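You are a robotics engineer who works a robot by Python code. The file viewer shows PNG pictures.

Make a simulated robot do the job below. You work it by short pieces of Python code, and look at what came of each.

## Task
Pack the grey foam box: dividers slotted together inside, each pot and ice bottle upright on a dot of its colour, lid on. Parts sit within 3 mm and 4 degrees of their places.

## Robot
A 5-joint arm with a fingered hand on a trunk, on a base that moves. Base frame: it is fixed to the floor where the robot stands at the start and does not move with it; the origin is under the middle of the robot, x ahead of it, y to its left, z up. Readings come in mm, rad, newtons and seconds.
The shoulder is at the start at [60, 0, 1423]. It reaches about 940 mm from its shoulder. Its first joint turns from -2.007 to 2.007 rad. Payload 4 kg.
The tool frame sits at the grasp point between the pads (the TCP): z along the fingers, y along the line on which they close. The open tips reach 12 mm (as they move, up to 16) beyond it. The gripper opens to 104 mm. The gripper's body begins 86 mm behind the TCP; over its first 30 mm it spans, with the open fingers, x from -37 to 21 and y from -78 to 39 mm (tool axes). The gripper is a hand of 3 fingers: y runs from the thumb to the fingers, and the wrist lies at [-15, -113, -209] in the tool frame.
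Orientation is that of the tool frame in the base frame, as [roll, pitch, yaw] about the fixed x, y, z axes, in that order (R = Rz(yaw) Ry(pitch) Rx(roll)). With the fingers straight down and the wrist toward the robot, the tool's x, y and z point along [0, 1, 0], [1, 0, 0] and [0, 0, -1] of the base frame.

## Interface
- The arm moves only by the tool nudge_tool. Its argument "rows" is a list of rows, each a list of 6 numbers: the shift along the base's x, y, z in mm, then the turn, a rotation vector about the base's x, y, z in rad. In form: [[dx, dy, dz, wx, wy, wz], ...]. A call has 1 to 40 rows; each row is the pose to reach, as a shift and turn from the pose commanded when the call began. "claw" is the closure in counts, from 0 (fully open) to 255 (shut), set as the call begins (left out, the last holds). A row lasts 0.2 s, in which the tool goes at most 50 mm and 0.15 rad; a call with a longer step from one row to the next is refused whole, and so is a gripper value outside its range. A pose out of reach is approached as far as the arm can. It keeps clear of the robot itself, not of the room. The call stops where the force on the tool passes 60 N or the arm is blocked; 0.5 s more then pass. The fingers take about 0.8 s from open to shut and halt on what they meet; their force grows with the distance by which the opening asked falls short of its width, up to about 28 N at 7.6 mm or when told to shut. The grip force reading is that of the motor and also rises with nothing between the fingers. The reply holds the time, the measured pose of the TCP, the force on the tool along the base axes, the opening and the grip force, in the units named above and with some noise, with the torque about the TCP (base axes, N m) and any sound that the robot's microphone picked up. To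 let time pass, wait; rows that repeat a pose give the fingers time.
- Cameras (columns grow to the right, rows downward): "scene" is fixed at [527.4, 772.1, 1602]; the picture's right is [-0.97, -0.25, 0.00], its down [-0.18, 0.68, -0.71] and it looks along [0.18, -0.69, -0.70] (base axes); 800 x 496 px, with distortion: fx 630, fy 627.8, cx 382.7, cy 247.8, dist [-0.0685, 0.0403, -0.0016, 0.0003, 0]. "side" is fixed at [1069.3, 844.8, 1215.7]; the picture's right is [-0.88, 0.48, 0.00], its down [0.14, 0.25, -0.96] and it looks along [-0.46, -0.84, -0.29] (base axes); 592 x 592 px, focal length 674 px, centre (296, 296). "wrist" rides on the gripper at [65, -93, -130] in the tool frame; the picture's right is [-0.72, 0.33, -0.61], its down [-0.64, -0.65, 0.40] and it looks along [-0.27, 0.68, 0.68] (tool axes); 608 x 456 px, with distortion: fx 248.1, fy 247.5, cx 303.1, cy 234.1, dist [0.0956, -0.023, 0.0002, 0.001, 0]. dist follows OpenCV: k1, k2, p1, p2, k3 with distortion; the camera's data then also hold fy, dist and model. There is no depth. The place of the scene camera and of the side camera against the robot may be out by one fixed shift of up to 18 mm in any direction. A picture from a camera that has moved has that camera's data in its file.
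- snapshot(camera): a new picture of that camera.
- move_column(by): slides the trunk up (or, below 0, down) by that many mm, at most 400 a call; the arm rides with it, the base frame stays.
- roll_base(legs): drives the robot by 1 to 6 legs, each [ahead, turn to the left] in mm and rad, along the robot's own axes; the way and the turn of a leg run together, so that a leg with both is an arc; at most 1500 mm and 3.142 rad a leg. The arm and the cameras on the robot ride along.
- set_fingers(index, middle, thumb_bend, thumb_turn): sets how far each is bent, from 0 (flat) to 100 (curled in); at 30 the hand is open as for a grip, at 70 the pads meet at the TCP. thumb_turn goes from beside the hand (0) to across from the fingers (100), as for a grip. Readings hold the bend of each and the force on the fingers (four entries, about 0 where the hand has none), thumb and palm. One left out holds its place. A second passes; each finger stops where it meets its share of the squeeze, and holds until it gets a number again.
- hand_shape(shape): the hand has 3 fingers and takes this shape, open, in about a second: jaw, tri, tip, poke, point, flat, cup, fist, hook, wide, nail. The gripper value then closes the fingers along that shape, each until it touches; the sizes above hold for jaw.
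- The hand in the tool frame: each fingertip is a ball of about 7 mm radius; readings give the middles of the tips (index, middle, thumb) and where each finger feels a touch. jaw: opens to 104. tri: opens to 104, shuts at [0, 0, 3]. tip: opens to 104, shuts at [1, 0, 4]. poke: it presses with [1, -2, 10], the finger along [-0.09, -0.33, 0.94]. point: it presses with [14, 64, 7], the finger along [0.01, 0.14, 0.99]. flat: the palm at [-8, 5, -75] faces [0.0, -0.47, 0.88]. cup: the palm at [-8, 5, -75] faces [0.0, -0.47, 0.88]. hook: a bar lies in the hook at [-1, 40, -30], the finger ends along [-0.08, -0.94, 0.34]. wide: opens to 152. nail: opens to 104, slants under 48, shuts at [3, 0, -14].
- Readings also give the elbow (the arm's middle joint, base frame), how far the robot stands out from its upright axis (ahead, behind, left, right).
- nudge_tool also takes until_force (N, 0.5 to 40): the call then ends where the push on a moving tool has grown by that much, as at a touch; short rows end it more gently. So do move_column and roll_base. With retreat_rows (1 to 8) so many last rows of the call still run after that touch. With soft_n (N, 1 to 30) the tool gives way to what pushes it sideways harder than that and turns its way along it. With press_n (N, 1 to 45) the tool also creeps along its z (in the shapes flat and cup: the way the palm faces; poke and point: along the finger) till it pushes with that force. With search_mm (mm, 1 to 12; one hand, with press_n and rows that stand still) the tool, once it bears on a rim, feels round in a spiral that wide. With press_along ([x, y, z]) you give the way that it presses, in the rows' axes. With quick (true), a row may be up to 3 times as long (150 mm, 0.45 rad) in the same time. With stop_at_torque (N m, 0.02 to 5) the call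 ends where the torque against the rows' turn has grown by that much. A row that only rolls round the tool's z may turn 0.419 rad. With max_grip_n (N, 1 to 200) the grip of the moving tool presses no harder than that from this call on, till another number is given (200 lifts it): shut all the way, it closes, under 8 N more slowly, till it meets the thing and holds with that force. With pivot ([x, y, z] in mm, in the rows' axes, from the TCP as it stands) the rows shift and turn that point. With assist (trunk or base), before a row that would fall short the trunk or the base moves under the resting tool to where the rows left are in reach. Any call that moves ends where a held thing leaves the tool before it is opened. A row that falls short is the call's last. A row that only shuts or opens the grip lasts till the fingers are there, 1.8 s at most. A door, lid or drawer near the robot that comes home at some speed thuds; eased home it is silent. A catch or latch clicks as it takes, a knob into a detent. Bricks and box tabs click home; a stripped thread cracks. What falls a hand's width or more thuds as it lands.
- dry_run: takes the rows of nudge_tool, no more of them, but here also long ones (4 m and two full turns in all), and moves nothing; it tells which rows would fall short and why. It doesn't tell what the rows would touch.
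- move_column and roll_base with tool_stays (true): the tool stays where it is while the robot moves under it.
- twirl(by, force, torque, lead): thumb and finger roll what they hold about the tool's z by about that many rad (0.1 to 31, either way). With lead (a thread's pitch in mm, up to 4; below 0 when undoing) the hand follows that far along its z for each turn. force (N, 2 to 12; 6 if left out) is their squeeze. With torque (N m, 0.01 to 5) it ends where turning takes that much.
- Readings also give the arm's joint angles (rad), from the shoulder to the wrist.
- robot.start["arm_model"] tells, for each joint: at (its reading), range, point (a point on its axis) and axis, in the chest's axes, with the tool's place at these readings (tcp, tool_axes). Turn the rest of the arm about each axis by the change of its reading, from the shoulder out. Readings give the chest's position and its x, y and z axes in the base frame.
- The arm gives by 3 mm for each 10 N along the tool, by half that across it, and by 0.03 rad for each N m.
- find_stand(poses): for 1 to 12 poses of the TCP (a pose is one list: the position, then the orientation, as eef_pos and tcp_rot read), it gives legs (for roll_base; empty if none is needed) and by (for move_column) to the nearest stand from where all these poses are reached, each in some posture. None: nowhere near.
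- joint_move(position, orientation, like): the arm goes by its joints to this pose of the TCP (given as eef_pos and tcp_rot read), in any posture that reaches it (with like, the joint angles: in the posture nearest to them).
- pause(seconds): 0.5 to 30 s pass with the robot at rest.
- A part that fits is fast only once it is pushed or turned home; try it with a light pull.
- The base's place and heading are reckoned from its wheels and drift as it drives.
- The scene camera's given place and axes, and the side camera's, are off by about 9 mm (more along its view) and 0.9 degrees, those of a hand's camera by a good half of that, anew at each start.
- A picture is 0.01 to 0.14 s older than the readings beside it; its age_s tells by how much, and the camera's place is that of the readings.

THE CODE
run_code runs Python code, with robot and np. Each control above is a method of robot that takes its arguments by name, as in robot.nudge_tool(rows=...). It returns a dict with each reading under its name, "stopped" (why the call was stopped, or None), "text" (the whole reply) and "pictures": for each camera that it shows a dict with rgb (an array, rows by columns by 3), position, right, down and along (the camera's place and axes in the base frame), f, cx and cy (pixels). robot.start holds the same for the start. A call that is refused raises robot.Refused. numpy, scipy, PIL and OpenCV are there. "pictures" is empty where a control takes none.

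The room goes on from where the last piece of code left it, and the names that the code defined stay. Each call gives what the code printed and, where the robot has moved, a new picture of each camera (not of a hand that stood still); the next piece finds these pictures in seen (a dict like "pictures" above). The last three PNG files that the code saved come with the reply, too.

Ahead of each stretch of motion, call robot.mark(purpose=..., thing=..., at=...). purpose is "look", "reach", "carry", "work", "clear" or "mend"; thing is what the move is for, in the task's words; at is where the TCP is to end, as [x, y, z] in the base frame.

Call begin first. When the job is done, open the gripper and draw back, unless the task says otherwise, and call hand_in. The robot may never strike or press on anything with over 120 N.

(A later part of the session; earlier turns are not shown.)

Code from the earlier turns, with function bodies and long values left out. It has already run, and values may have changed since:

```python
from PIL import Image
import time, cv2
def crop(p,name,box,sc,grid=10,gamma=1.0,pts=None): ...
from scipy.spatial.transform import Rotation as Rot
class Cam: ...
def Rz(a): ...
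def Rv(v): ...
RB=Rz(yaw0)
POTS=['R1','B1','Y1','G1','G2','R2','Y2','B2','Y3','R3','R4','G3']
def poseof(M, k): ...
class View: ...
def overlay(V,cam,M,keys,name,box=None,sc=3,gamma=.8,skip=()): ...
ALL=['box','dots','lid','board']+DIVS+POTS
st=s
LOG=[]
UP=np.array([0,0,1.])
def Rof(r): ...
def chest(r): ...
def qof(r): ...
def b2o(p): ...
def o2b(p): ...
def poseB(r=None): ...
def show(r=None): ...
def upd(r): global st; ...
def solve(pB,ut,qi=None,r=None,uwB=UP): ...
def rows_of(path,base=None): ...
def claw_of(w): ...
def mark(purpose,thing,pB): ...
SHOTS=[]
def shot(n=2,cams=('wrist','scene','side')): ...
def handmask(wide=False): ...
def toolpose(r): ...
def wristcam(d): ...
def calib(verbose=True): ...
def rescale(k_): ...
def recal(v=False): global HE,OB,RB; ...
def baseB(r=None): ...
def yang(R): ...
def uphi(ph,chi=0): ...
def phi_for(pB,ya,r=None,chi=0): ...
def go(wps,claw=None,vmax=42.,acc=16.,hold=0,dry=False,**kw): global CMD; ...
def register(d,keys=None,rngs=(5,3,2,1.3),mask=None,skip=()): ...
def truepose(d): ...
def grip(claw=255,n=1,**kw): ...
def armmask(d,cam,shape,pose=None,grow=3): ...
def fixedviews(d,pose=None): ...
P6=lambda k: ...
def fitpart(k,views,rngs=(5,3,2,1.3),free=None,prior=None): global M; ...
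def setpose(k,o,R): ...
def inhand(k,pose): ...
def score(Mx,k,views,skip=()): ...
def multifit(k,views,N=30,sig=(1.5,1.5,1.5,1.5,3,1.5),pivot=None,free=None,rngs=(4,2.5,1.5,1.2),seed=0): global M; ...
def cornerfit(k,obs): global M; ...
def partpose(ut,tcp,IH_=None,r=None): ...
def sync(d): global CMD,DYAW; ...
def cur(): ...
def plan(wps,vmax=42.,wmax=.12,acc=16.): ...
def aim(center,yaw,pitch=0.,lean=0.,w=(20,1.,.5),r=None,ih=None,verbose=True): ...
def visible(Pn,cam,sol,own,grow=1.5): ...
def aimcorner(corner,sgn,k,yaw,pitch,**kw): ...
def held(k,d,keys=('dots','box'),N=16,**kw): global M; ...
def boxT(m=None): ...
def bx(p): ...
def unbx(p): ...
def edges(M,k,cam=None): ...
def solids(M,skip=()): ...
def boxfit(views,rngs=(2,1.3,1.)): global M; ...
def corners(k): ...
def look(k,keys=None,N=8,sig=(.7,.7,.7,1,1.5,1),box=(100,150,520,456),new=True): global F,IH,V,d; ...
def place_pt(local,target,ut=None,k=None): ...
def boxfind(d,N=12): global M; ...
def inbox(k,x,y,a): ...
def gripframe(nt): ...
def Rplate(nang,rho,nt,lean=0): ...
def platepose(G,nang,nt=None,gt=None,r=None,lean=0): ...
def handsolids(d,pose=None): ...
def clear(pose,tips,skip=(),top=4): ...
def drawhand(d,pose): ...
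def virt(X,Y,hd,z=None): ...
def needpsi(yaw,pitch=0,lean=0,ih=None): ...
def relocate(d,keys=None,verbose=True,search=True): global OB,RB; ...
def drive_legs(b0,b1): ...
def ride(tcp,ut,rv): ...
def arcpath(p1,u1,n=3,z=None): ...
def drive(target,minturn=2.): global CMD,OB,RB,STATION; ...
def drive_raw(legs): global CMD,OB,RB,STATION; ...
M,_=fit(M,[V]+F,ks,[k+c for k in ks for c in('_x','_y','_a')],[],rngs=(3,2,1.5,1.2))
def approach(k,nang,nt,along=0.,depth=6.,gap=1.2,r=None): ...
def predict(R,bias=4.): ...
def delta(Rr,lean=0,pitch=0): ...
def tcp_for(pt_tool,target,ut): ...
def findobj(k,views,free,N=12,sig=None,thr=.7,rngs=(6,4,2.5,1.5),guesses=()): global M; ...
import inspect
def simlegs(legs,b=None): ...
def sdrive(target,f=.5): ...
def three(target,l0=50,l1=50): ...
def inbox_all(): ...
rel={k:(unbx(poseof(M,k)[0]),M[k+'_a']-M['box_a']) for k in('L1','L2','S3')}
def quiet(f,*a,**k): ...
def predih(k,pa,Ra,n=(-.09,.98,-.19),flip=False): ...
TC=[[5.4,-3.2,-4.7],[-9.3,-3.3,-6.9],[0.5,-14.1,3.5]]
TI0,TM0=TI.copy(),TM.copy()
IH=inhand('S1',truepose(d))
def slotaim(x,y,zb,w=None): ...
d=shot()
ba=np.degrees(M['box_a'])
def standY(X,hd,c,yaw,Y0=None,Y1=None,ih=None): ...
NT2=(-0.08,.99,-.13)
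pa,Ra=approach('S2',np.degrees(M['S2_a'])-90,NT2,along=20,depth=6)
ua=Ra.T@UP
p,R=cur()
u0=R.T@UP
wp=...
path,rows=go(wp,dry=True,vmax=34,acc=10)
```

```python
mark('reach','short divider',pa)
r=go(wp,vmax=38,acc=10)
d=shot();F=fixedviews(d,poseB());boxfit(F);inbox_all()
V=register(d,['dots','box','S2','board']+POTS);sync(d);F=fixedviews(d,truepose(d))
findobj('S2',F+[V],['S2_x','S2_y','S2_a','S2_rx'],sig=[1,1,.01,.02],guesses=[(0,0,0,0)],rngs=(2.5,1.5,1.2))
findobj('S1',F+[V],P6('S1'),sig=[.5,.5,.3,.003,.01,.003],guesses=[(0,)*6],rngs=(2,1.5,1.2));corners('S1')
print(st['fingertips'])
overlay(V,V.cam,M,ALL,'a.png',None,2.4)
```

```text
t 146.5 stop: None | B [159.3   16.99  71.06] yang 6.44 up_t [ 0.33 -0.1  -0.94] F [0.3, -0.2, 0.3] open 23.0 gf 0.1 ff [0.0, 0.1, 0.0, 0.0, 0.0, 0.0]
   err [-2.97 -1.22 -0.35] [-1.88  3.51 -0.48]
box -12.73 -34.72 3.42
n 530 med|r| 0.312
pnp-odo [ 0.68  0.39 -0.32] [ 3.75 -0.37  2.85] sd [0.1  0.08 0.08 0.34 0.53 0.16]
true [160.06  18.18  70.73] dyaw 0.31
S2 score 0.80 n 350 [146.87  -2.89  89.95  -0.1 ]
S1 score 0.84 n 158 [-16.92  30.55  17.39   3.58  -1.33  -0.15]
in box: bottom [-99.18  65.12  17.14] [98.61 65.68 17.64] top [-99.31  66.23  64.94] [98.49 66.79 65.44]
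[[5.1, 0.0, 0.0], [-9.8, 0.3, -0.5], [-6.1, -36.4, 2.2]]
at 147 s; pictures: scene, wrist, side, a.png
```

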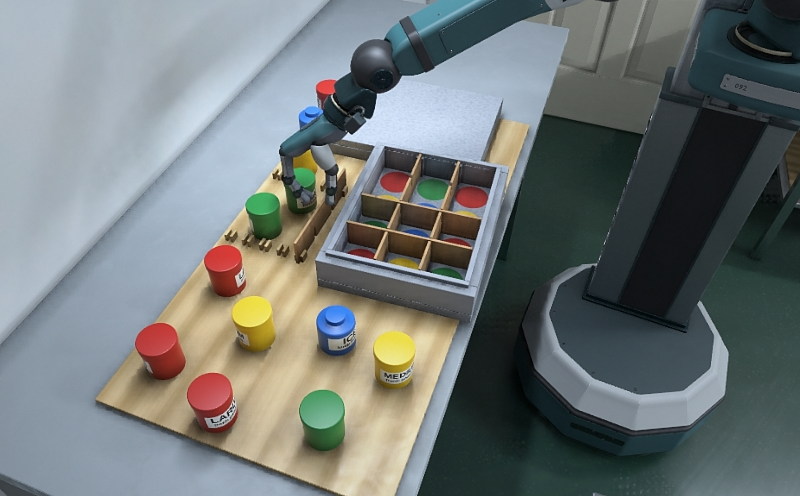

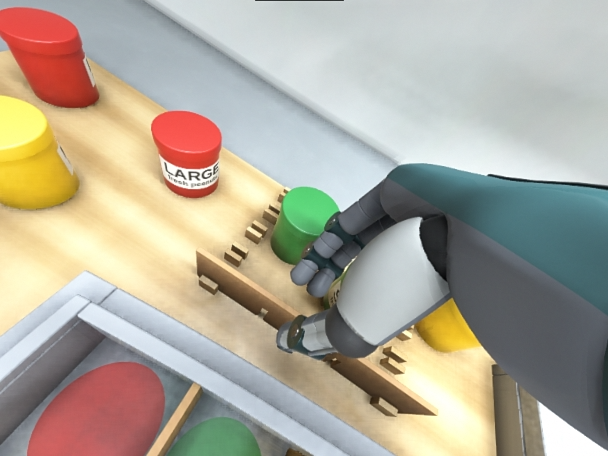

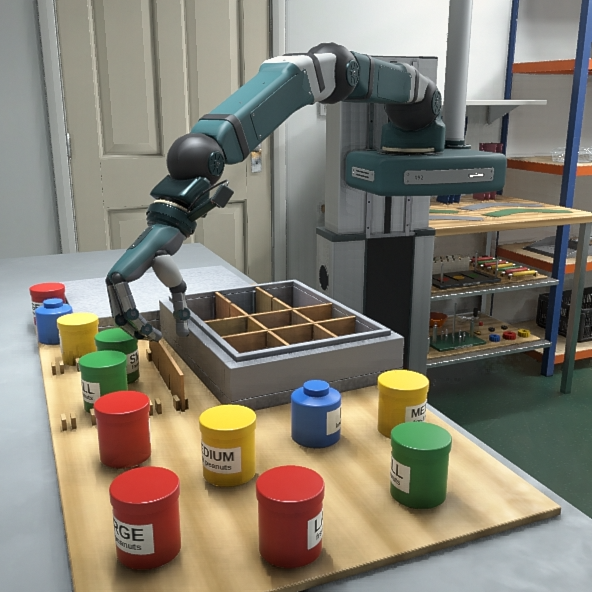

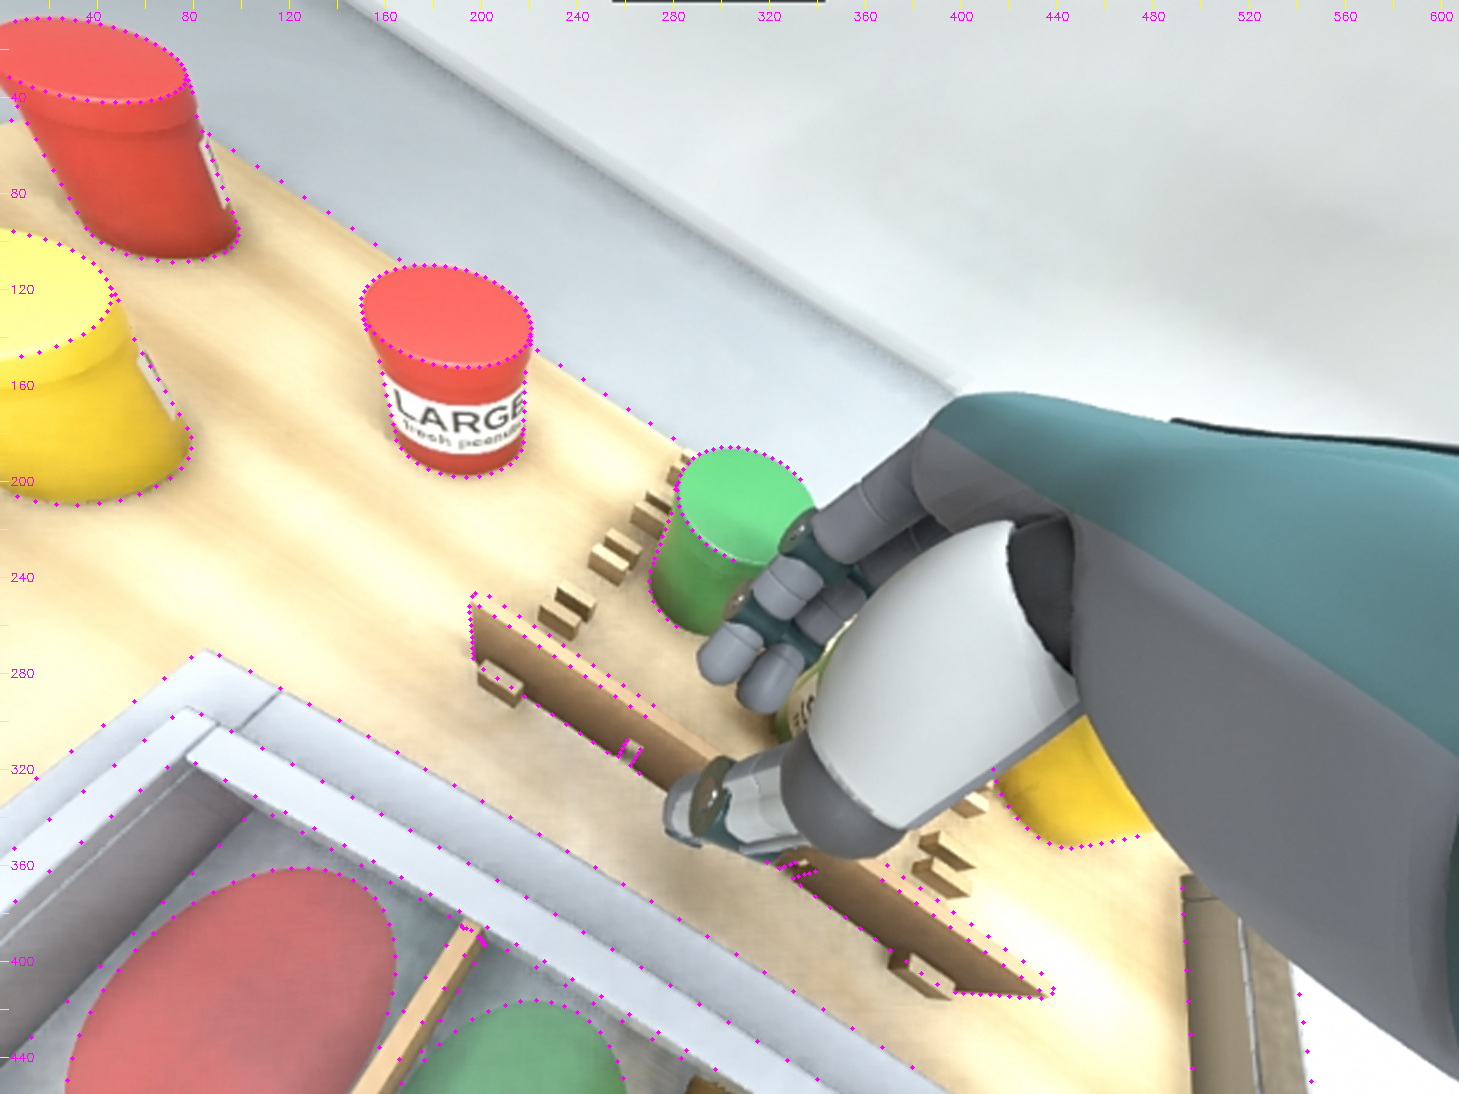

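```python
rel['S1']=(unbx(poseof(M,'S1')[0]),M['S1_a']-M['box_a'])
pa,Ra=approach('S2',np.degrees(M['S2_a'])-90,NT2,along=17,depth=6.5);ua=Ra.T@UP
pa=pa+[-5.3,0,0]
for dz,dx in((0,0),(5,1),(12,2),(22,2)): print(dz,clear((pa+[dx,0,dz],Ra),st['fingertips']))
mark('reach','short divider',pa)
r=go([(pa+[2.2,0,18],ua),(pa+[1.2,0,5],ua),(pa,ua)],vmax=10,acc=6)
print(r['finger forces'])
assert np.linalg.norm(r['force'])<3
upd(robot.set_fingers(index=76,middle=76,thumb_bend=72));print(st['fingertips'],st['bend'],st['touch'])
d=shot();V=register(d,['box','board','dots']+POTS);sync(d)
findobj('S2',fixedviews(d,truepose(d))+[V],P6('S2'),sig=[1,1,1,.02,.05,.02],guesses=[(0,0,0,0,0,0)])
IH=inhand('S2',truepose(d));IH=(IH[0],IH[1]@Rz(np.pi));print(IH,delta(IH[1]))
overlay(V,V.cam,M,['S2','board','box','G1','G2'],'a.png',(100,130,480,456),4)
```

```text
rho 21.2 tcp [159.62   1.72  33.31] q [0.93 1.36 0.74 0.42 0.58] e 0.00 res 0.00
rho 21.8 tcp [162.69  15.59  34.99] q [0.92 1.41 0.63 0.47 0.59] e 0.00 res 0.00
  tips n [10.2  13.48  0.54] t [20.63  5.99 17.  ] z [41.32 38.39 32.28] up_t [ 0.33 -0.1  -0.94]
0 [('G1', (-2.3, 26)), ('S2', (0.8, 0)), ('box', (8.5, 32)), ('G2', (14.0, 9))]
5 [('G1', (-0.2, 25)), ('S2', (1.8, 0)), ('box', (9.5, 32)), ('G2', (15.0, 9))]
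12 [('G1', (1.8, 25)), ('S2', (2.8, 0)), ('box', (10.5, 32)), ('G2', (15.8, 25))]
22 [('S2', (6.0, 16)), ('G1', (6.0, 22)), ('box', (10.5, 32)), ('G2', (19.9, 25))]
t 148.0 stop: None | B [158.39  15.4   36.86] yang 7.01 up_t [ 0.32 -0.1  -0.94] F [0.3, -0.1, -0.3] open 23.0 gf 0.1 ff [0.0, 0.0, 0.0, 0.0, 0.0, 0.0]
   err [ 1.   -0.13  1.94] [-5.8  -0.77  7.46]
[0.0, 0.0, 0.0, 0.0, 0.0, 0.0]
t 149.3 stop: None | B [156.37  15.36  35.65] yang 6.90 up_t [ 0.32 -0.1  -0.94] F [-6.5, -0.6, 1.2] open 1.6 gf 22.2 ff [11.5, 7.8, 0.1, 0.1, 25.1, 0.1]
[[5.7, -1.7, -4.4], [-9.9, -2.3, -7.0], [-2.4, -15.0, 4.3]] [75.0, 75.0, 70.0, 100.0] [[5.0, -7.1, -4.1], [-5.9, -7.1, -0.7], [-2.9, -10.3, 3.9]]
n 351 med|r| 0.279
pnp-odo [-0.97 -0.05 -0.83] [ 2.66 -1.73  5.14] sd [0.06 0.09 0.09 0.47 0.47 0.18]
true [155.72  16.14  34.93] dyaw 0.34
S2 score 0.85 n 237 [147.64  -1.48  -0.62  90.01   0.16   0.04]
(array([-27.35,  -6.56,  29.14]), array([[-0.94, -0.09,  0.32],
       [-0.12,  0.99, -0.1 ],
       [-0.31, -0.13, -0.94]])) 33.440585916993385
at 149 s; pictures: scene, wrist, side, a.png
```

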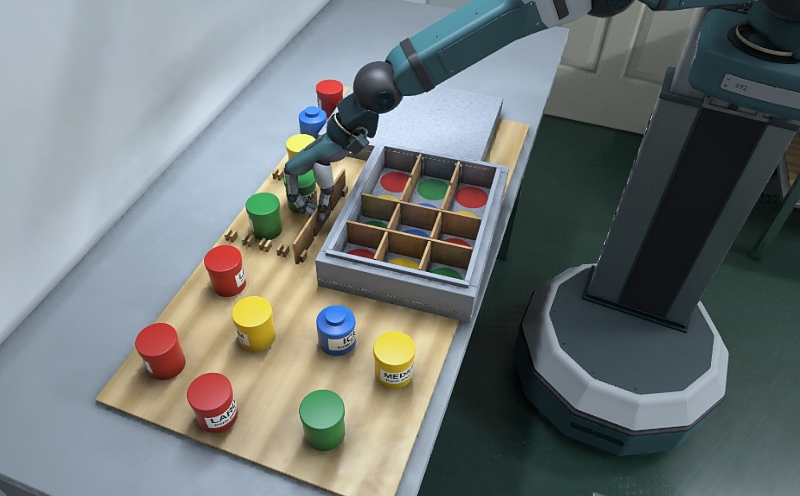

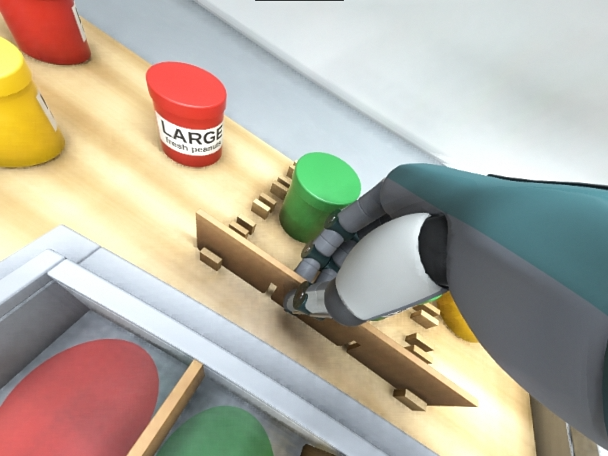

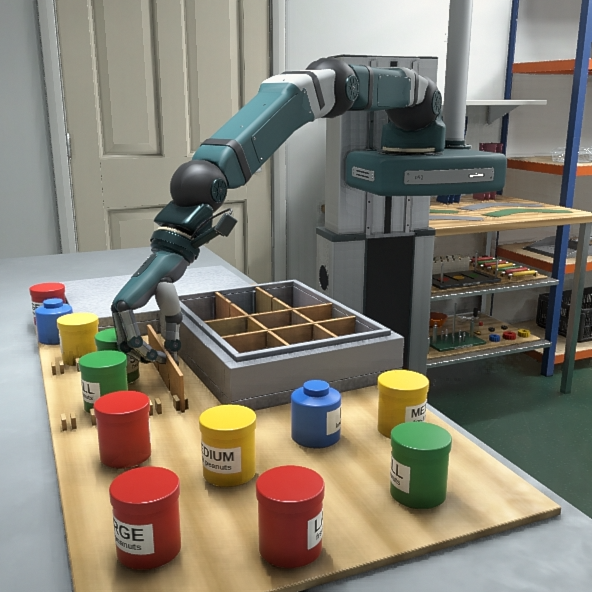

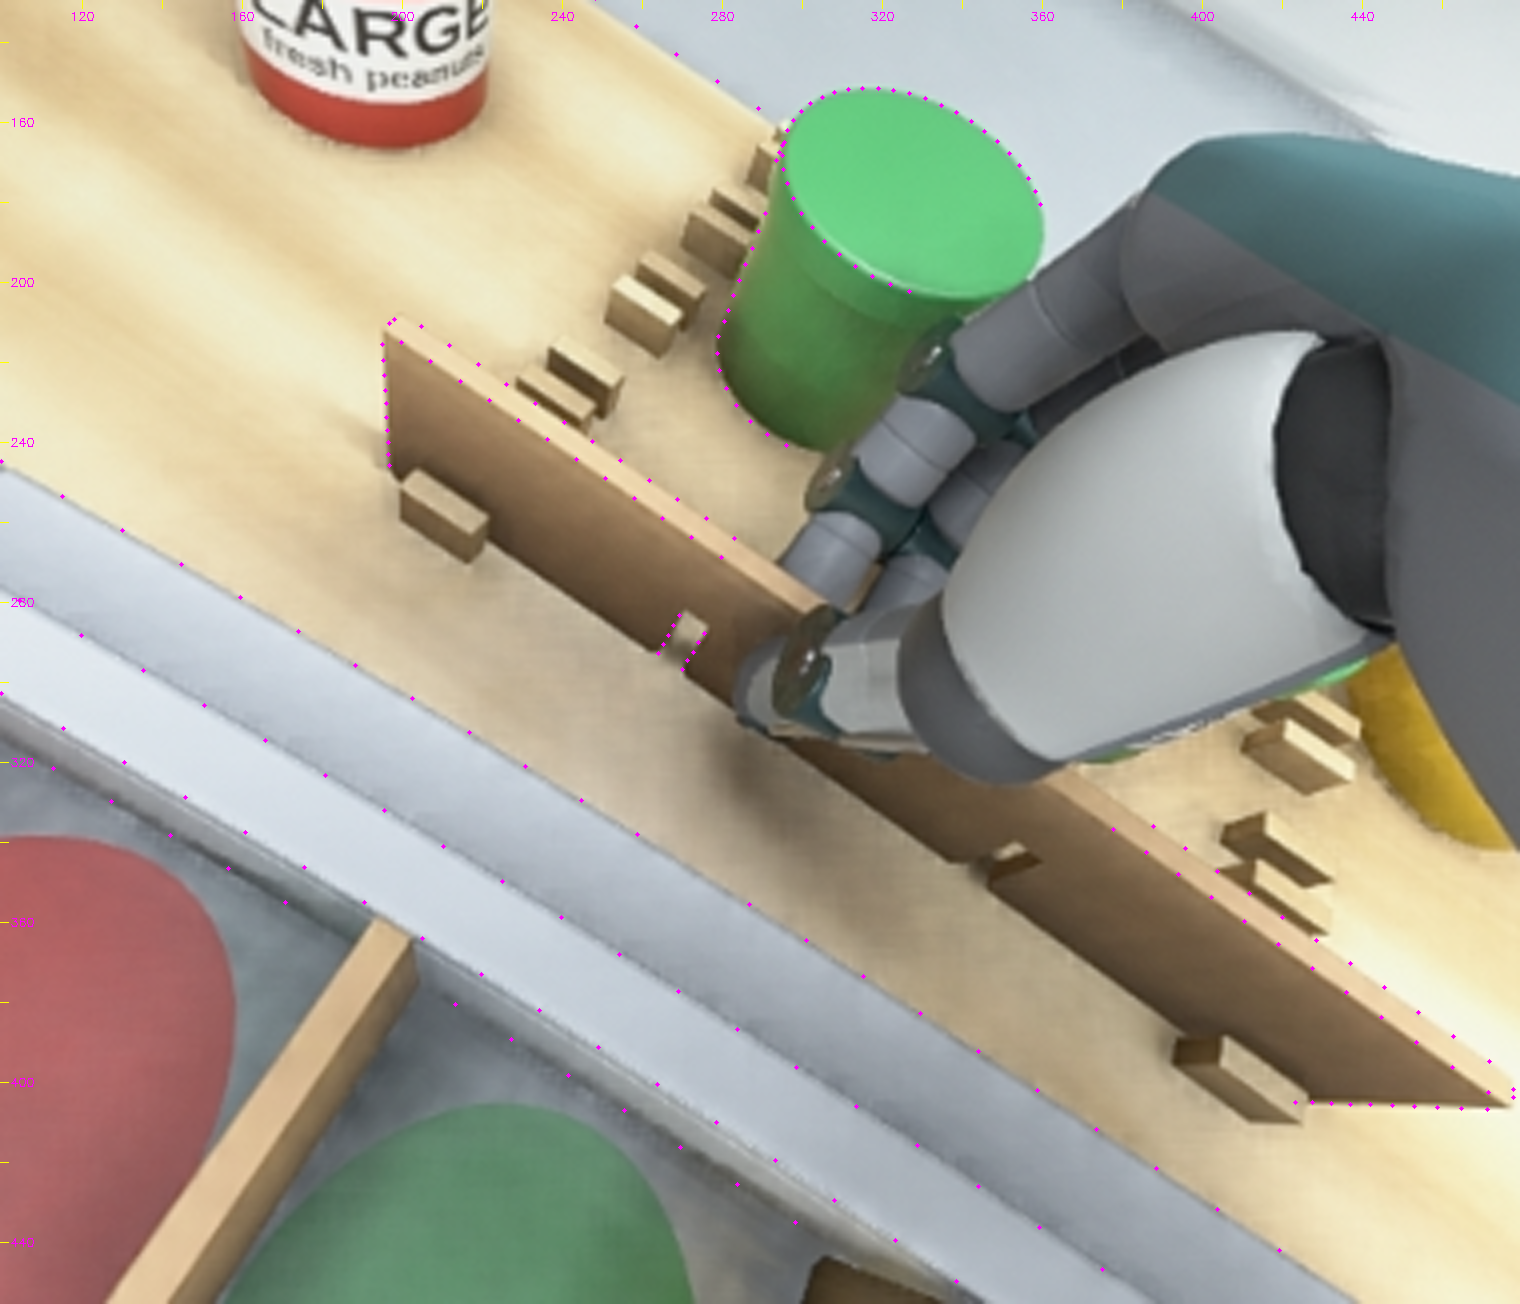

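```python
p,R=truepose(d);setpose('S2',p+R@IH[0],R@IH[1])
p,R=cur();tg=p+[-8,0,104]
mark('carry','short divider',tg)
r=go([(p+[-1.6,0,.6],None),(p+[-1.8,0,16],None),(p+[-3,0,60],None),(tg,None)],vmax=22,acc=4)
print(r['fingertips'],r['finger forces'])
look('S2',keys=['box','board','dots']+POTS,sig=(1.5,1,1,3,3,2))
print(IH,delta(IH[1]))
FLIP=True;ba=np.degrees(M['box_a'])
cc=bx((0,-69.1,M['zf']))
for X,hd in((-505,55),(-510,45),(-510,50)): print(standY(X,hd,cc,ba+180))
_,_,Rt=needpsi(ba+180);print(clear((cc-Rt@IH[0],Rt),st['fingertips'],skip=('S2',)))
overlay(V,V.cam,M,['S2','board','box','G1','G2'],'a.png',(100,130,500,456),3.6)
```

```text
t 151.9 stop: None | B [149.79  17.   138.65] yang 7.11 up_t [ 0.33 -0.1  -0.94] F [1.1, -0.5, 0.1] open 1.1 gf 25.2 ff [15.0, 10.0, 0.0, 0.0, 25.0, 0.1]
   err [ 2.07  0.87 -0.29] [ 5.07 -6.13 -1.58]
[[6.1, -3.9, -4.5], [-10.5, -3.6, -6.7], [0.3, -16.6, 5.1]] [15.0, 10.0, 0.0, 0.0, 25.0, 0.1]
box -12.73 -34.69 3.43
n 576 med|r| 0.238
pnp-odo [ 0.04 -0.64 -0.77] [-0.94 -0.82  2.8 ] sd [0.14 0.1  0.09 0.34 0.54 0.15]
score 264/303 after 5
n 293 med|r| 0.13
S2 {'x': (144.45, 0.05), 'y': (0.91, 0.08), 'z': (102.33, 0.09), 'a': (-91.68, 0.03), 'rx': (7.17, 0.09), 'ry': (1.98, 0.07)}
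true [149.98  16.45 137.96] dyaw 0.06
in box: bottom [167.41 124.61 105.73] [150.65 -72.36  98.93] top [161.32 123.49 153.14] [144.57 -73.48 146.34]
(array([-25.71,  -4.07,  29.39]), array([[-0.95, -0.08,  0.3 ],
       [-0.15,  0.96, -0.22],
       [-0.28, -0.26, -0.93]])) 39.42108107586316
(np.float64(306.1756508336489), array([1.78, 0.99, 1.42, 0.23, 0.67]), np.float64(5.152401710343779e-13))
(np.float64(309.728076463609), array([1.61, 0.98, 1.44, 0.22, 0.67]), np.float64(1.0308334449106955e-12))
(np.float64(310.3141748327772), array([1.7 , 0.99, 1.41, 0.23, 0.67]), np.float64(4.1964561764051283e-13))
[('L1', (0.5, 4)), ('box', (3.2, 25)), ('L2', (26.6, 26)), ('lid', (40.1, 25))]
at 152 s; pictures: scene, wrist, side, a.png
```

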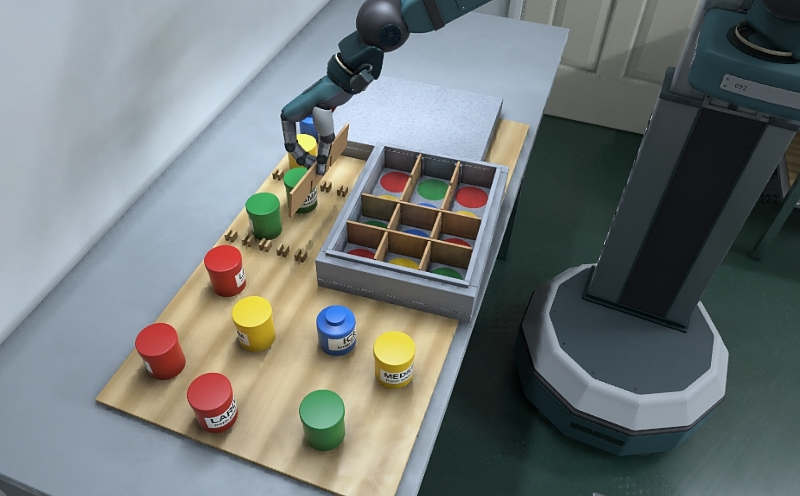

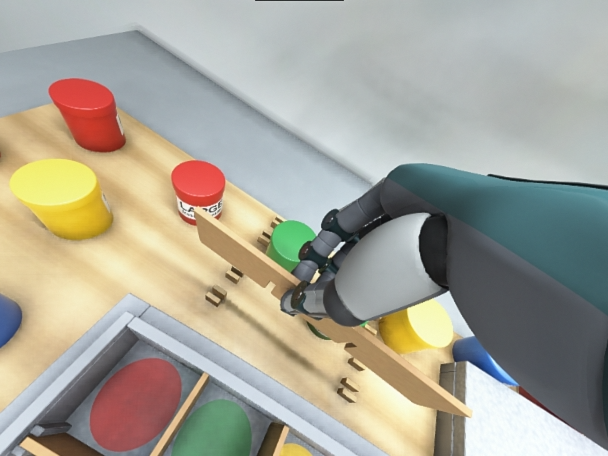

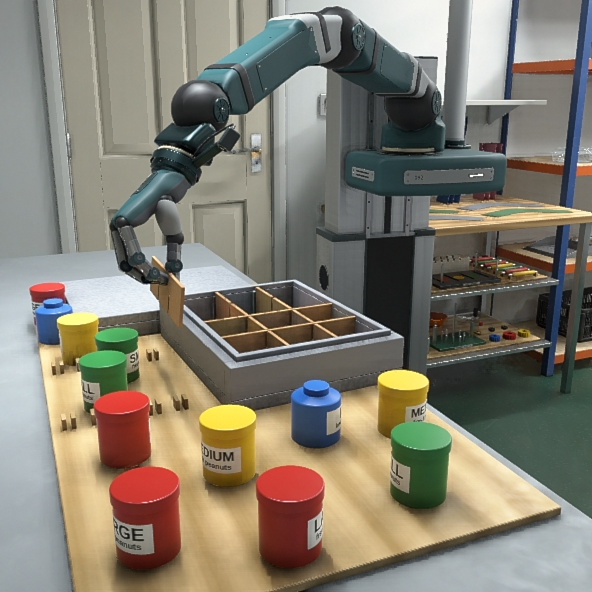

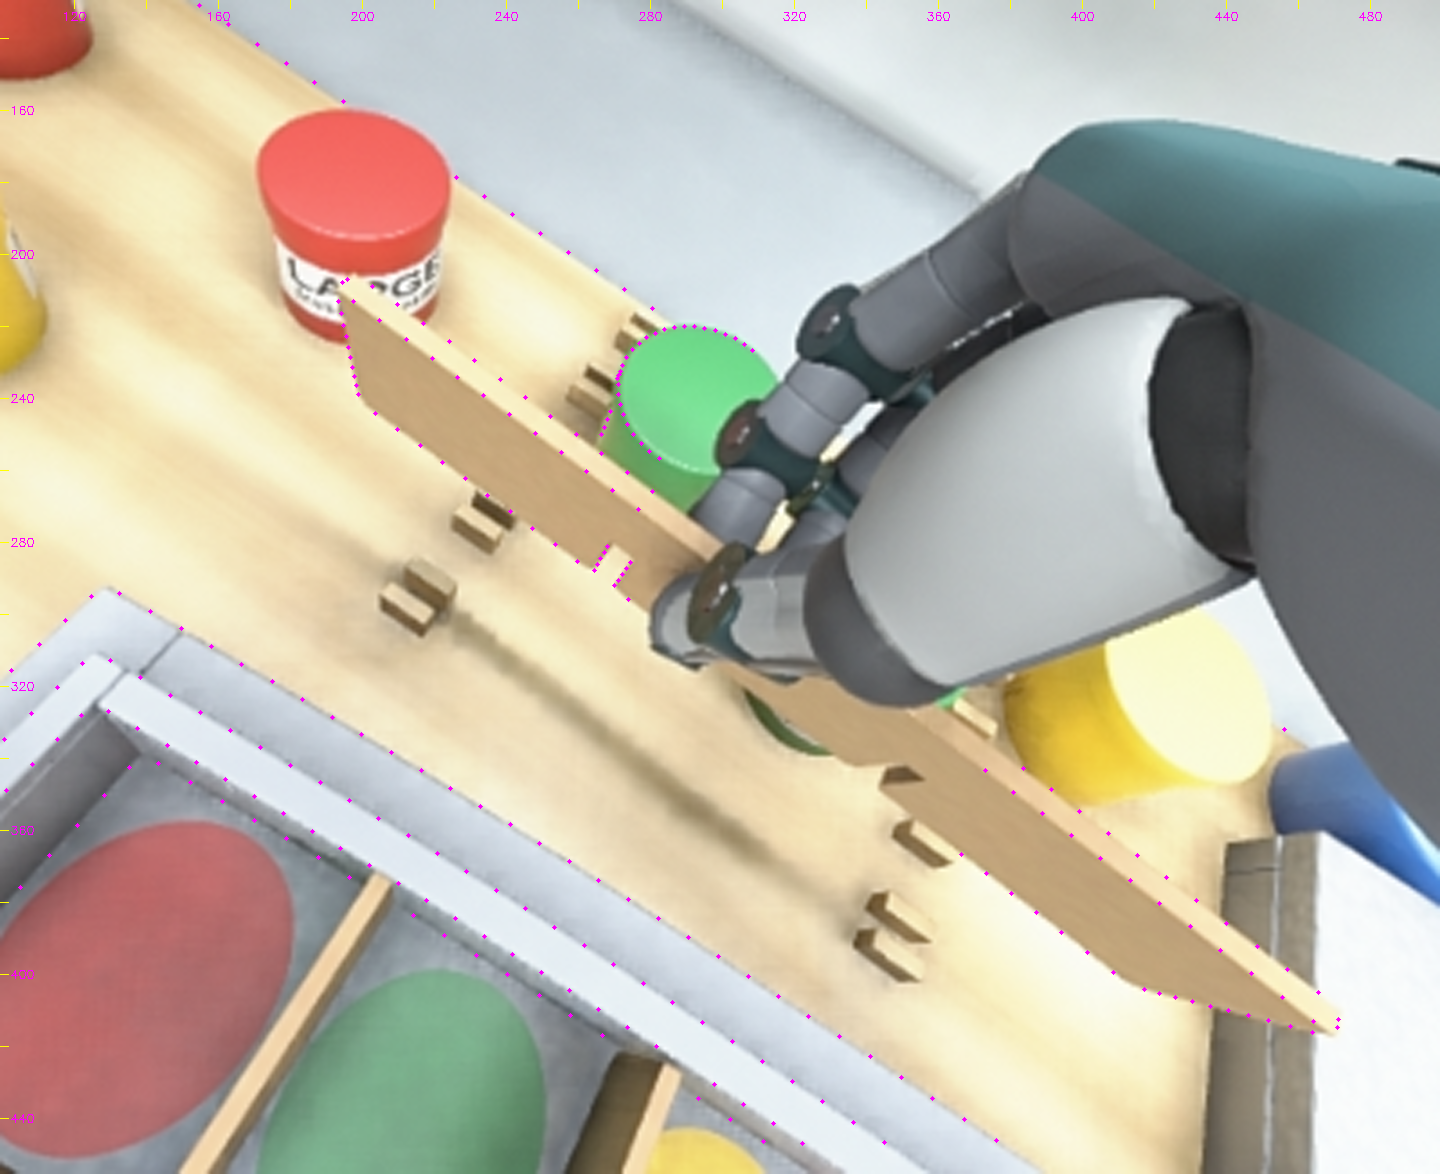

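```python
Xs,hs=-514,48
Ys,q,e=standY(Xs,hs,cc,ba+180);Ys+=8;print(Ys,q)
rv=virt(Xs,Ys,hs)
tcp,ut=aim(bx((0,-69,104)),ba+180,r=rv)
p1,u1=ride(tcp,ut,rv);print(p1)
legs=three((Xs,Ys,hs),150,45)
mark('carry','short divider',tcp)
r=go(arcpath(p1,u1),vmax=42,acc=10)
r=drive_raw(legs)
print(r['fingertips'],r['finger forces'])
d=shot()
p,R=poseB();setpose('S2',p+R@IH[0],R@IH[1])
V=relocate(d,['dots','box','lid']+POTS);sync(d)
```

```text
322.31243982111863 [1.66 1.   1.39 0.24 0.67]
aim tcp [   8.86 -111.87  138.17] lean,pitch [ 0.24 -0.07] yaw err -0.00 q [1.67 0.85 1.4  0.39 0.67] e 0.00
ride q [1.67 0.85 1.4  0.39 0.67] e 0.0
[ 186.62 -530.06  138.85]
[(150, np.float64(7.8)), (636, np.float64(0.0)), (45, np.float64(-45.3))] min margin 16
t 155.9 stop: None | B [ 185.47 -529.73  140.23] yang -40.49 up_t [ 0.3  -0.22 -0.93] F [-0.5, 0.7, 1.1] open 1.0 gf 25.0 ff [14.4, 9.8, 0.0, 0.0, 24.3, 0.1]
   err [-1.15  0.33  1.38] [-1.54 -0.54 -0.34]
legs [(150, np.float64(7.8)), (636, np.float64(0.0)), (45, np.float64(-45.3))]
t 164.0 stop: stopped in leg 2: the robot was blocked (the scanner: something stands in the base's way); the commanded pose is now the measured one | B [167.72 140.3  140.36] yang -33.80 up_t [ 0.3  -0.22 -0.93] F [-0.6, 0.2, -0.3] open 1.0 gf 24.5 ff [14.5, 9.8, 0.0, 0.0, 24.5, 0.1]
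odo base [-508.39   87.48] 92.22813172547058 expected -514.0817915522479 322.19697999898597 48.0000085292361
[[6.1, -3.9, -4.5], [-10.5, -3.6, -6.7], [0.3, -16.6, 5.1]] [14.5, 9.8, 0.0, 0.0, 24.5, 0.1]
relocate score 0.80 n 341 tries 2 shift [-3.24  7.8  -0.49] rot [-0.1  -0.02  0.73] base [-510.89   86.65] hd 93.0
true [164.48 148.1  139.87] dyaw -0.19
at 164 s; pictures: scene, wrist, side
```

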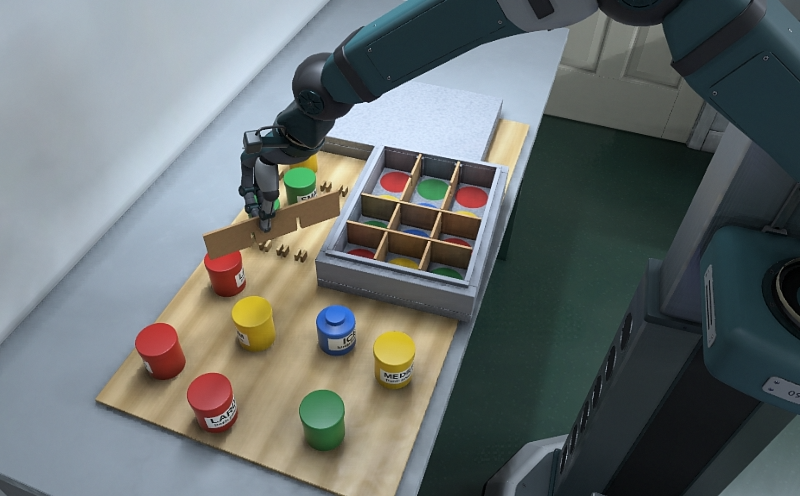

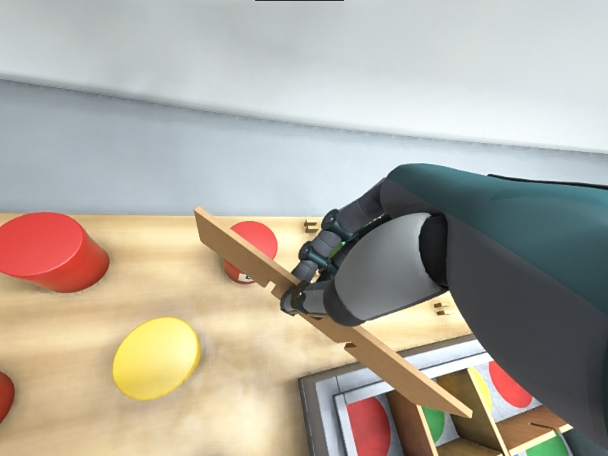

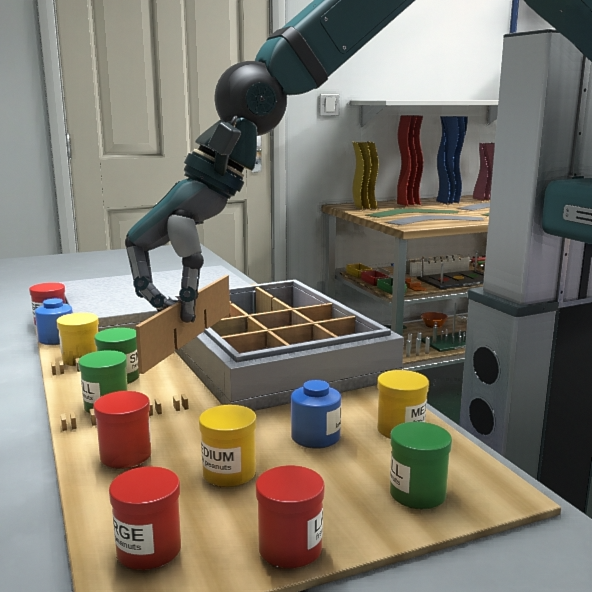

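```python
print([(i,s['st']['time'],'pnp' in s) for i,s in enumerate(SHOTS)])
s=[s for s in SHOTS if abs(s['st']['time']-113)<.3][0]
print([m for m in dir(s['pnp']) if not m.startswith('_')]);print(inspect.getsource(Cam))
crop(s['wrist'],'a.png',(0,0,400,200),3.6,grid=20,gamma=.45)
```

```text
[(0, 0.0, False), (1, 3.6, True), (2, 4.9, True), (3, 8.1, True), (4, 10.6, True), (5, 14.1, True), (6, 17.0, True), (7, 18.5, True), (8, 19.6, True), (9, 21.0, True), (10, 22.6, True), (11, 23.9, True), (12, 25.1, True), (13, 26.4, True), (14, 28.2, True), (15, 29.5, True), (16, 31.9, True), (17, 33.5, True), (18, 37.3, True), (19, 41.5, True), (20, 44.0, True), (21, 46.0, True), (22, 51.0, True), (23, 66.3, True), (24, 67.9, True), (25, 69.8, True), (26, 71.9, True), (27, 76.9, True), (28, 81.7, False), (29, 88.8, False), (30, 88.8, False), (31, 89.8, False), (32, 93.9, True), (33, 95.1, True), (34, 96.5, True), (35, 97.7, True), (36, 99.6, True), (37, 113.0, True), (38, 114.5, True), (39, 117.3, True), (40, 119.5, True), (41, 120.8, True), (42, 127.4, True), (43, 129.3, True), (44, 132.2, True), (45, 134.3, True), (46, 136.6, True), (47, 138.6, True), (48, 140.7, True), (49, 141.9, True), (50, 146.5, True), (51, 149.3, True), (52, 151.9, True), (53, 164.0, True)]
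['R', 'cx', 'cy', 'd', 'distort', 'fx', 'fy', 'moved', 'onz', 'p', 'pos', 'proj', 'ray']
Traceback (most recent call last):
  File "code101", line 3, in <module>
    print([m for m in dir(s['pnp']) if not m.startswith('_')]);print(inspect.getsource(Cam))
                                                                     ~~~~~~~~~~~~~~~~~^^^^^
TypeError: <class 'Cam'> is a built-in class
at 164 s; pictures: none, as the robot has not moved
```

```python
s=SHOTS[37]
crop(s['wrist'],'a.png',(0,0,400,200),3.6,grid=20,gamma=.45)
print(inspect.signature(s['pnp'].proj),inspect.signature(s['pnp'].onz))
ims=[]
for i in (18,19,22,23,24,38,39,40,42,43,45,46):
    a=np.clip(255*(np.asarray(SHOTS[i]['wrist']['rgb'],float)/255)**.55,0,255).astype(np.uint8).copy();cv2.putText(a,str(i),(500,440),0,1.5,(255,0,255),3);ims.append(cv2.resize(a,(456,342)))
Image.fromarray(np.vstack([np.hstack(ims[j*4:j*4+4]) for j in range(3)])).save('b.png')
```

```text
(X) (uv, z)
at 164 s; pictures: a.png, b.png
```

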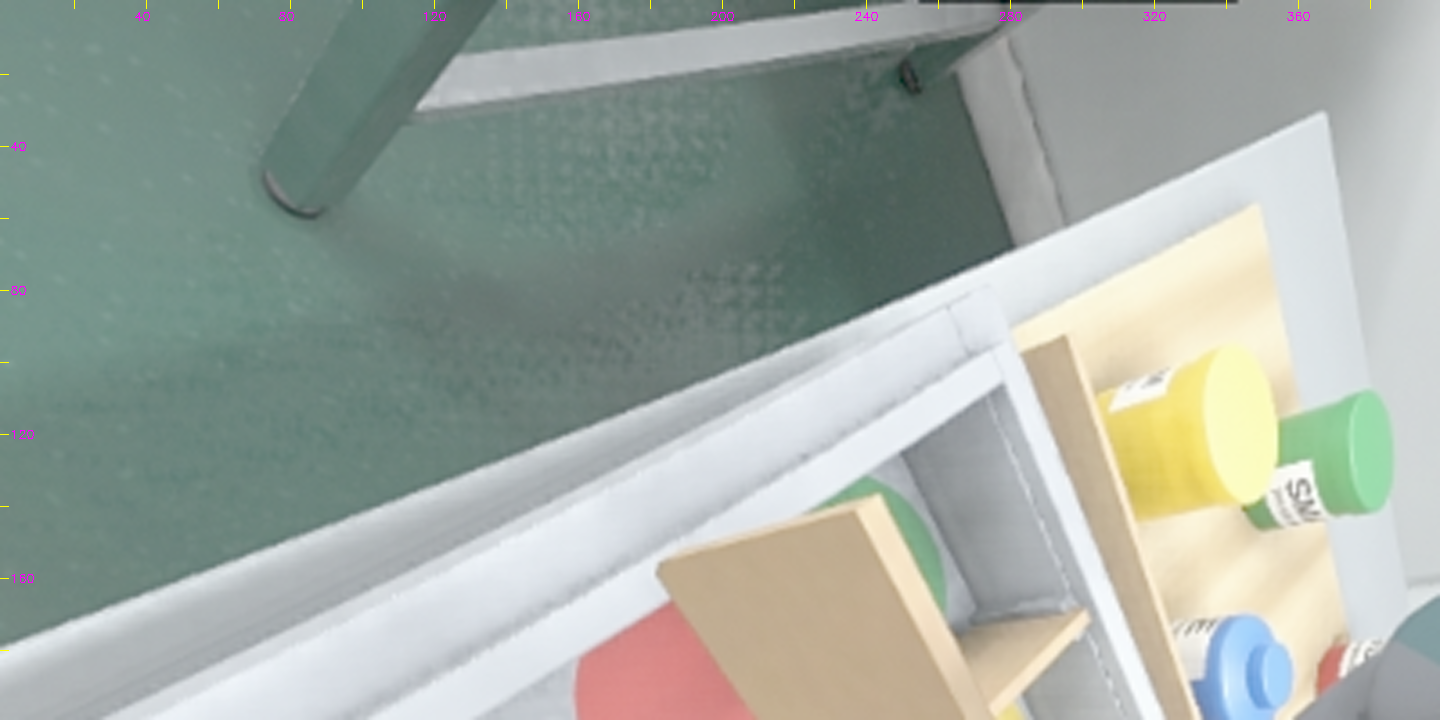

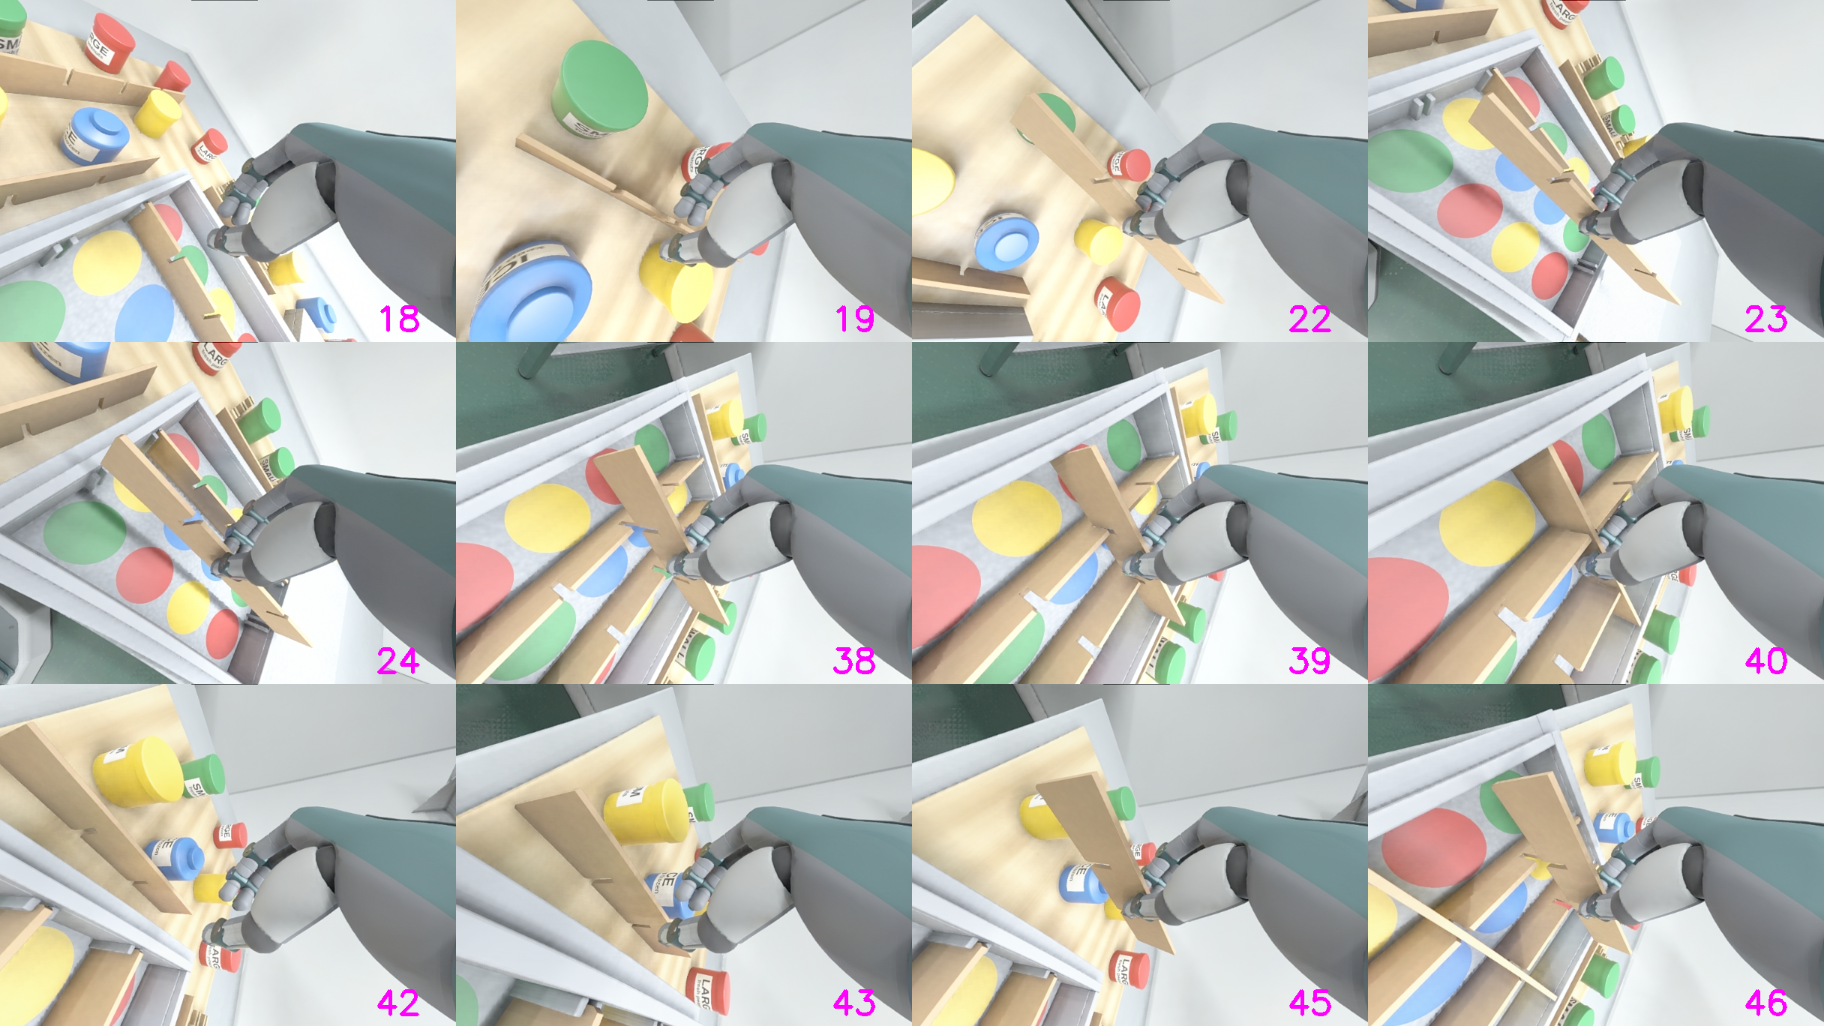

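```python
c=SHOTS[37]['pnp'];ZF=-859.5
for uv in [(72.5,48),(77,56),(86,60),(250,19),(254,25),(266,20),(281,67)]:
    print(uv,c.onz(np.array([uv],float),ZF))
# leg direction check
for z in (0,100,200,300,400):
    P0=c.onz(np.array([[80.,52]]),ZF)[0];print(z,c.proj(np.array([P0+[0,0,z]])))
print(baseB())
for l in LOG:
    if l['stopped'] and 'scanner' in l['stopped']: print(l['time'],l['robot x, y, heading'])
```

```text
(72.5, 48) [[-422.01  377.23 -859.5 ]]
(77, 56) [[-401.83  373.89 -859.5 ]]
(86, 60) [[-388.78  390.14 -859.5 ]]
(250, 19) [[-424.42 1230.13 -859.5 ]]
(254, 25) [[-399.33 1243.87 -859.5 ]]
(266, 20) [[-408.93 1354.23 -859.5 ]]
(281, 67) [[-196.13 1346.5  -859.5 ]]
0 [[80. 52.]]
100 [[88.83 39.05]]
200 [[99.15 23.75]]
300 [[111.4   5.4]]
400 [[126.19 -17.01]]
(array([-510.89,   86.65,  347.45]), np.float64(92.95964047067095), array([-513.99,  146.57,  347.44]))
66.3 [211.5, 204.4, 1.243]
164.0 [194.0, 218.2, 1.44]
at 164 s; pictures: none, as the robot has not moved
```

```python
look('S2',keys=['box','board','dots']+POTS,new=False)
print(IH,delta(IH[1]))
PIV=np.array([-1.,-9,0])
def pivih(ang,ih=None):
    ih=ih or IH;Rr=Rv(ih[1][:,1]*np.radians(ang));return (PIV+Rr@(ih[0]-PIV),Rr@ih[1])
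ba=np.degrees(M['box_a']);cc=bx((0,-69.1,M['zf']))
for ang in(-32,-28,-24,-20,20,24,28,32):
    ih=pivih(ang);ps,_,Rt=needpsi(ba+180,ih=ih)
    if delta(ih[1])<40: continue
    tcp=cc-Rt@ih[0];o,Rk=cc,Rt@ih[1];W=(np.array(st['fingertips'])@Rt.T+tcp-o)@Rk
    print(ang,'delta %.1f psi %.1f'%(delta(ih[1]),ps),'tcp',tcp,'tips z',W[:,2],'x',W[:,0]);
    for dz in(0,8): print('    ',dz,clear((tcp+[0,0,dz],Rt),st['fingertips'],skip=('S2',)))
    for hd in(86,76):
        print('    ',hd,standY(-505,hd,cc,ba+180,ih=ih),'limit',383-286*np.sin(np.radians(hd))-190*np.cos(np.radians(hd)))
```

```text
box -12.61 -34.65 3.43
n 341 med|r| 0.212
pnp-odo [-0.33  0.38 -0.62] [-2.07 -1.63  0.3 ] sd [0.21 0.14 0.07 0.43 0.81 0.18]
score 301/359 after 35
n 337 med|r| 0.138
S2 {'x': (146.49, 0.05), 'y': (141.77, 0.07), 'z': (106.06, 0.07), 'a': (-131.95, 0.03), 'rx': (0.52, 0.08), 'ry': (-0.37, 0.06)}
true [164.42 148.17 139.91] dyaw -0.21
in box: bottom [239.75 236.06 105.42] [ 98.98  97.12 106.7 ] top [239.67 236.59 153.23] [ 98.9   97.65 154.51]
(array([-25.37,  -3.97,  29.14]), array([[-0.95, -0.08,  0.31],
       [-0.15,  0.96, -0.22],
       [-0.28, -0.26, -0.92]])) 40.13882573386098
-32 delta 62.9 psi -23.7 tcp [   9.12 -111.95   53.13] tips z [43.31 32.   34.15] x [-16.75  -4.59 -16.87]
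     0 [('box', (1.4, 27)), ('L1', (6.4, 32)), ('L2', (7.1, 28)), ('lid', (35.9, 25))]
     8 [('box', (3.3, 25)), ('L1', (6.4, 32)), ('L2', (13.2, 28)), ('lid', (40.2, 25))]
     86 (np.float64(9.789223388928741), array([ 1.91,  0.87,  2.2 , -0.89,  1.2 ]), np.float64(6.902706178534051e-11)) limit 84.44295161430651
     76 (np.float64(6.93879698738749), array([ 1.74,  0.86,  2.23, -0.92,  1.2 ]), np.float64(4.4622815279053913e-13)) limit 59.53026212112813
-28 delta 61.5 psi -25.1 tcp [   9.1  -111.96   52.93] tips z [43.12 32.68 33.97] x [-17.28  -4.36 -16.76]
     0 [('box', (1.9, 26)), ('L1', (6.1, 4)), ('L2', (9.9, 28)), ('lid', (36.4, 25))]
     8 [('box', (3.4, 25)), ('L1', (6.5, 32)), ('L2', (15.6, 27)), ('lid', (40.8, 25))]
     86 (np.float64(24.248402120796573), array([ 1.94,  0.84,  2.17, -0.77,  1.16]), np.float64(2.5845086161449406e-11)) limit 84.44295161430651
     76 (np.float64(21.09619954803916), array([ 1.76,  0.83,  2.21, -0.79,  1.16]), np.float64(1.4939772840308043e-11)) limit 59.53026212112813
-24 delta 59.9 psi -26.7 tcp [   9.07 -111.96   52.74] tips z [42.88 33.38 33.8 ] x [-17.8   -4.18 -16.65]
     0 [('box', (2.0, 26)), ('L1', (5.2, 4)), ('L2', (12.8, 28)), ('lid', (37.0, 25))]
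     8 [('box', (3.6, 25)), ('L1', (6.6, 32)), ('L2', (17.9, 27)), ('lid', (41.4, 25))]
     86 (np.float64(152.45925640949173), array([ 1.95,  0.86,  1.98, -0.54,  1.11]), np.float64(98.22853080711849)) limit 84.44295161430651
     76 (np.float64(38.432282116471086), array([ 1.79,  0.81,  2.17, -0.67,  1.12]), np.float64(4.950110120281705e-13)) limit 59.53026212112813
-20 delta 57.9 psi -28.7 tcp [   9.02 -111.96   52.54] tips z [42.61 34.08 33.63] x [-18.3   -4.06 -16.52]
     0 [('box', (2.3, 26)), ('L1', (4.4, 4)), ('L2', (15.7, 28)), ('lid', (37.5, 25))]
     8 [('box', (3.9, 25)), ('L1', (6.3, 0)), ('L2', (20.2, 27)), ('lid', (42.1, 25))]
     86 (np.float64(393.63939360301526), array([ 1.95,  0.99,  1.58, -0.21,  1.03]), np.float64(286.8967309598815)) limit 84.44295161430651
     76 (np.float64(59.823340601087004), array([ 1.83,  0.79,  2.12, -0.54,  1.07]), np.float64(5.374633796713533e-13)) limit 59.53026212112813
at 164 s; pictures: a.png
```

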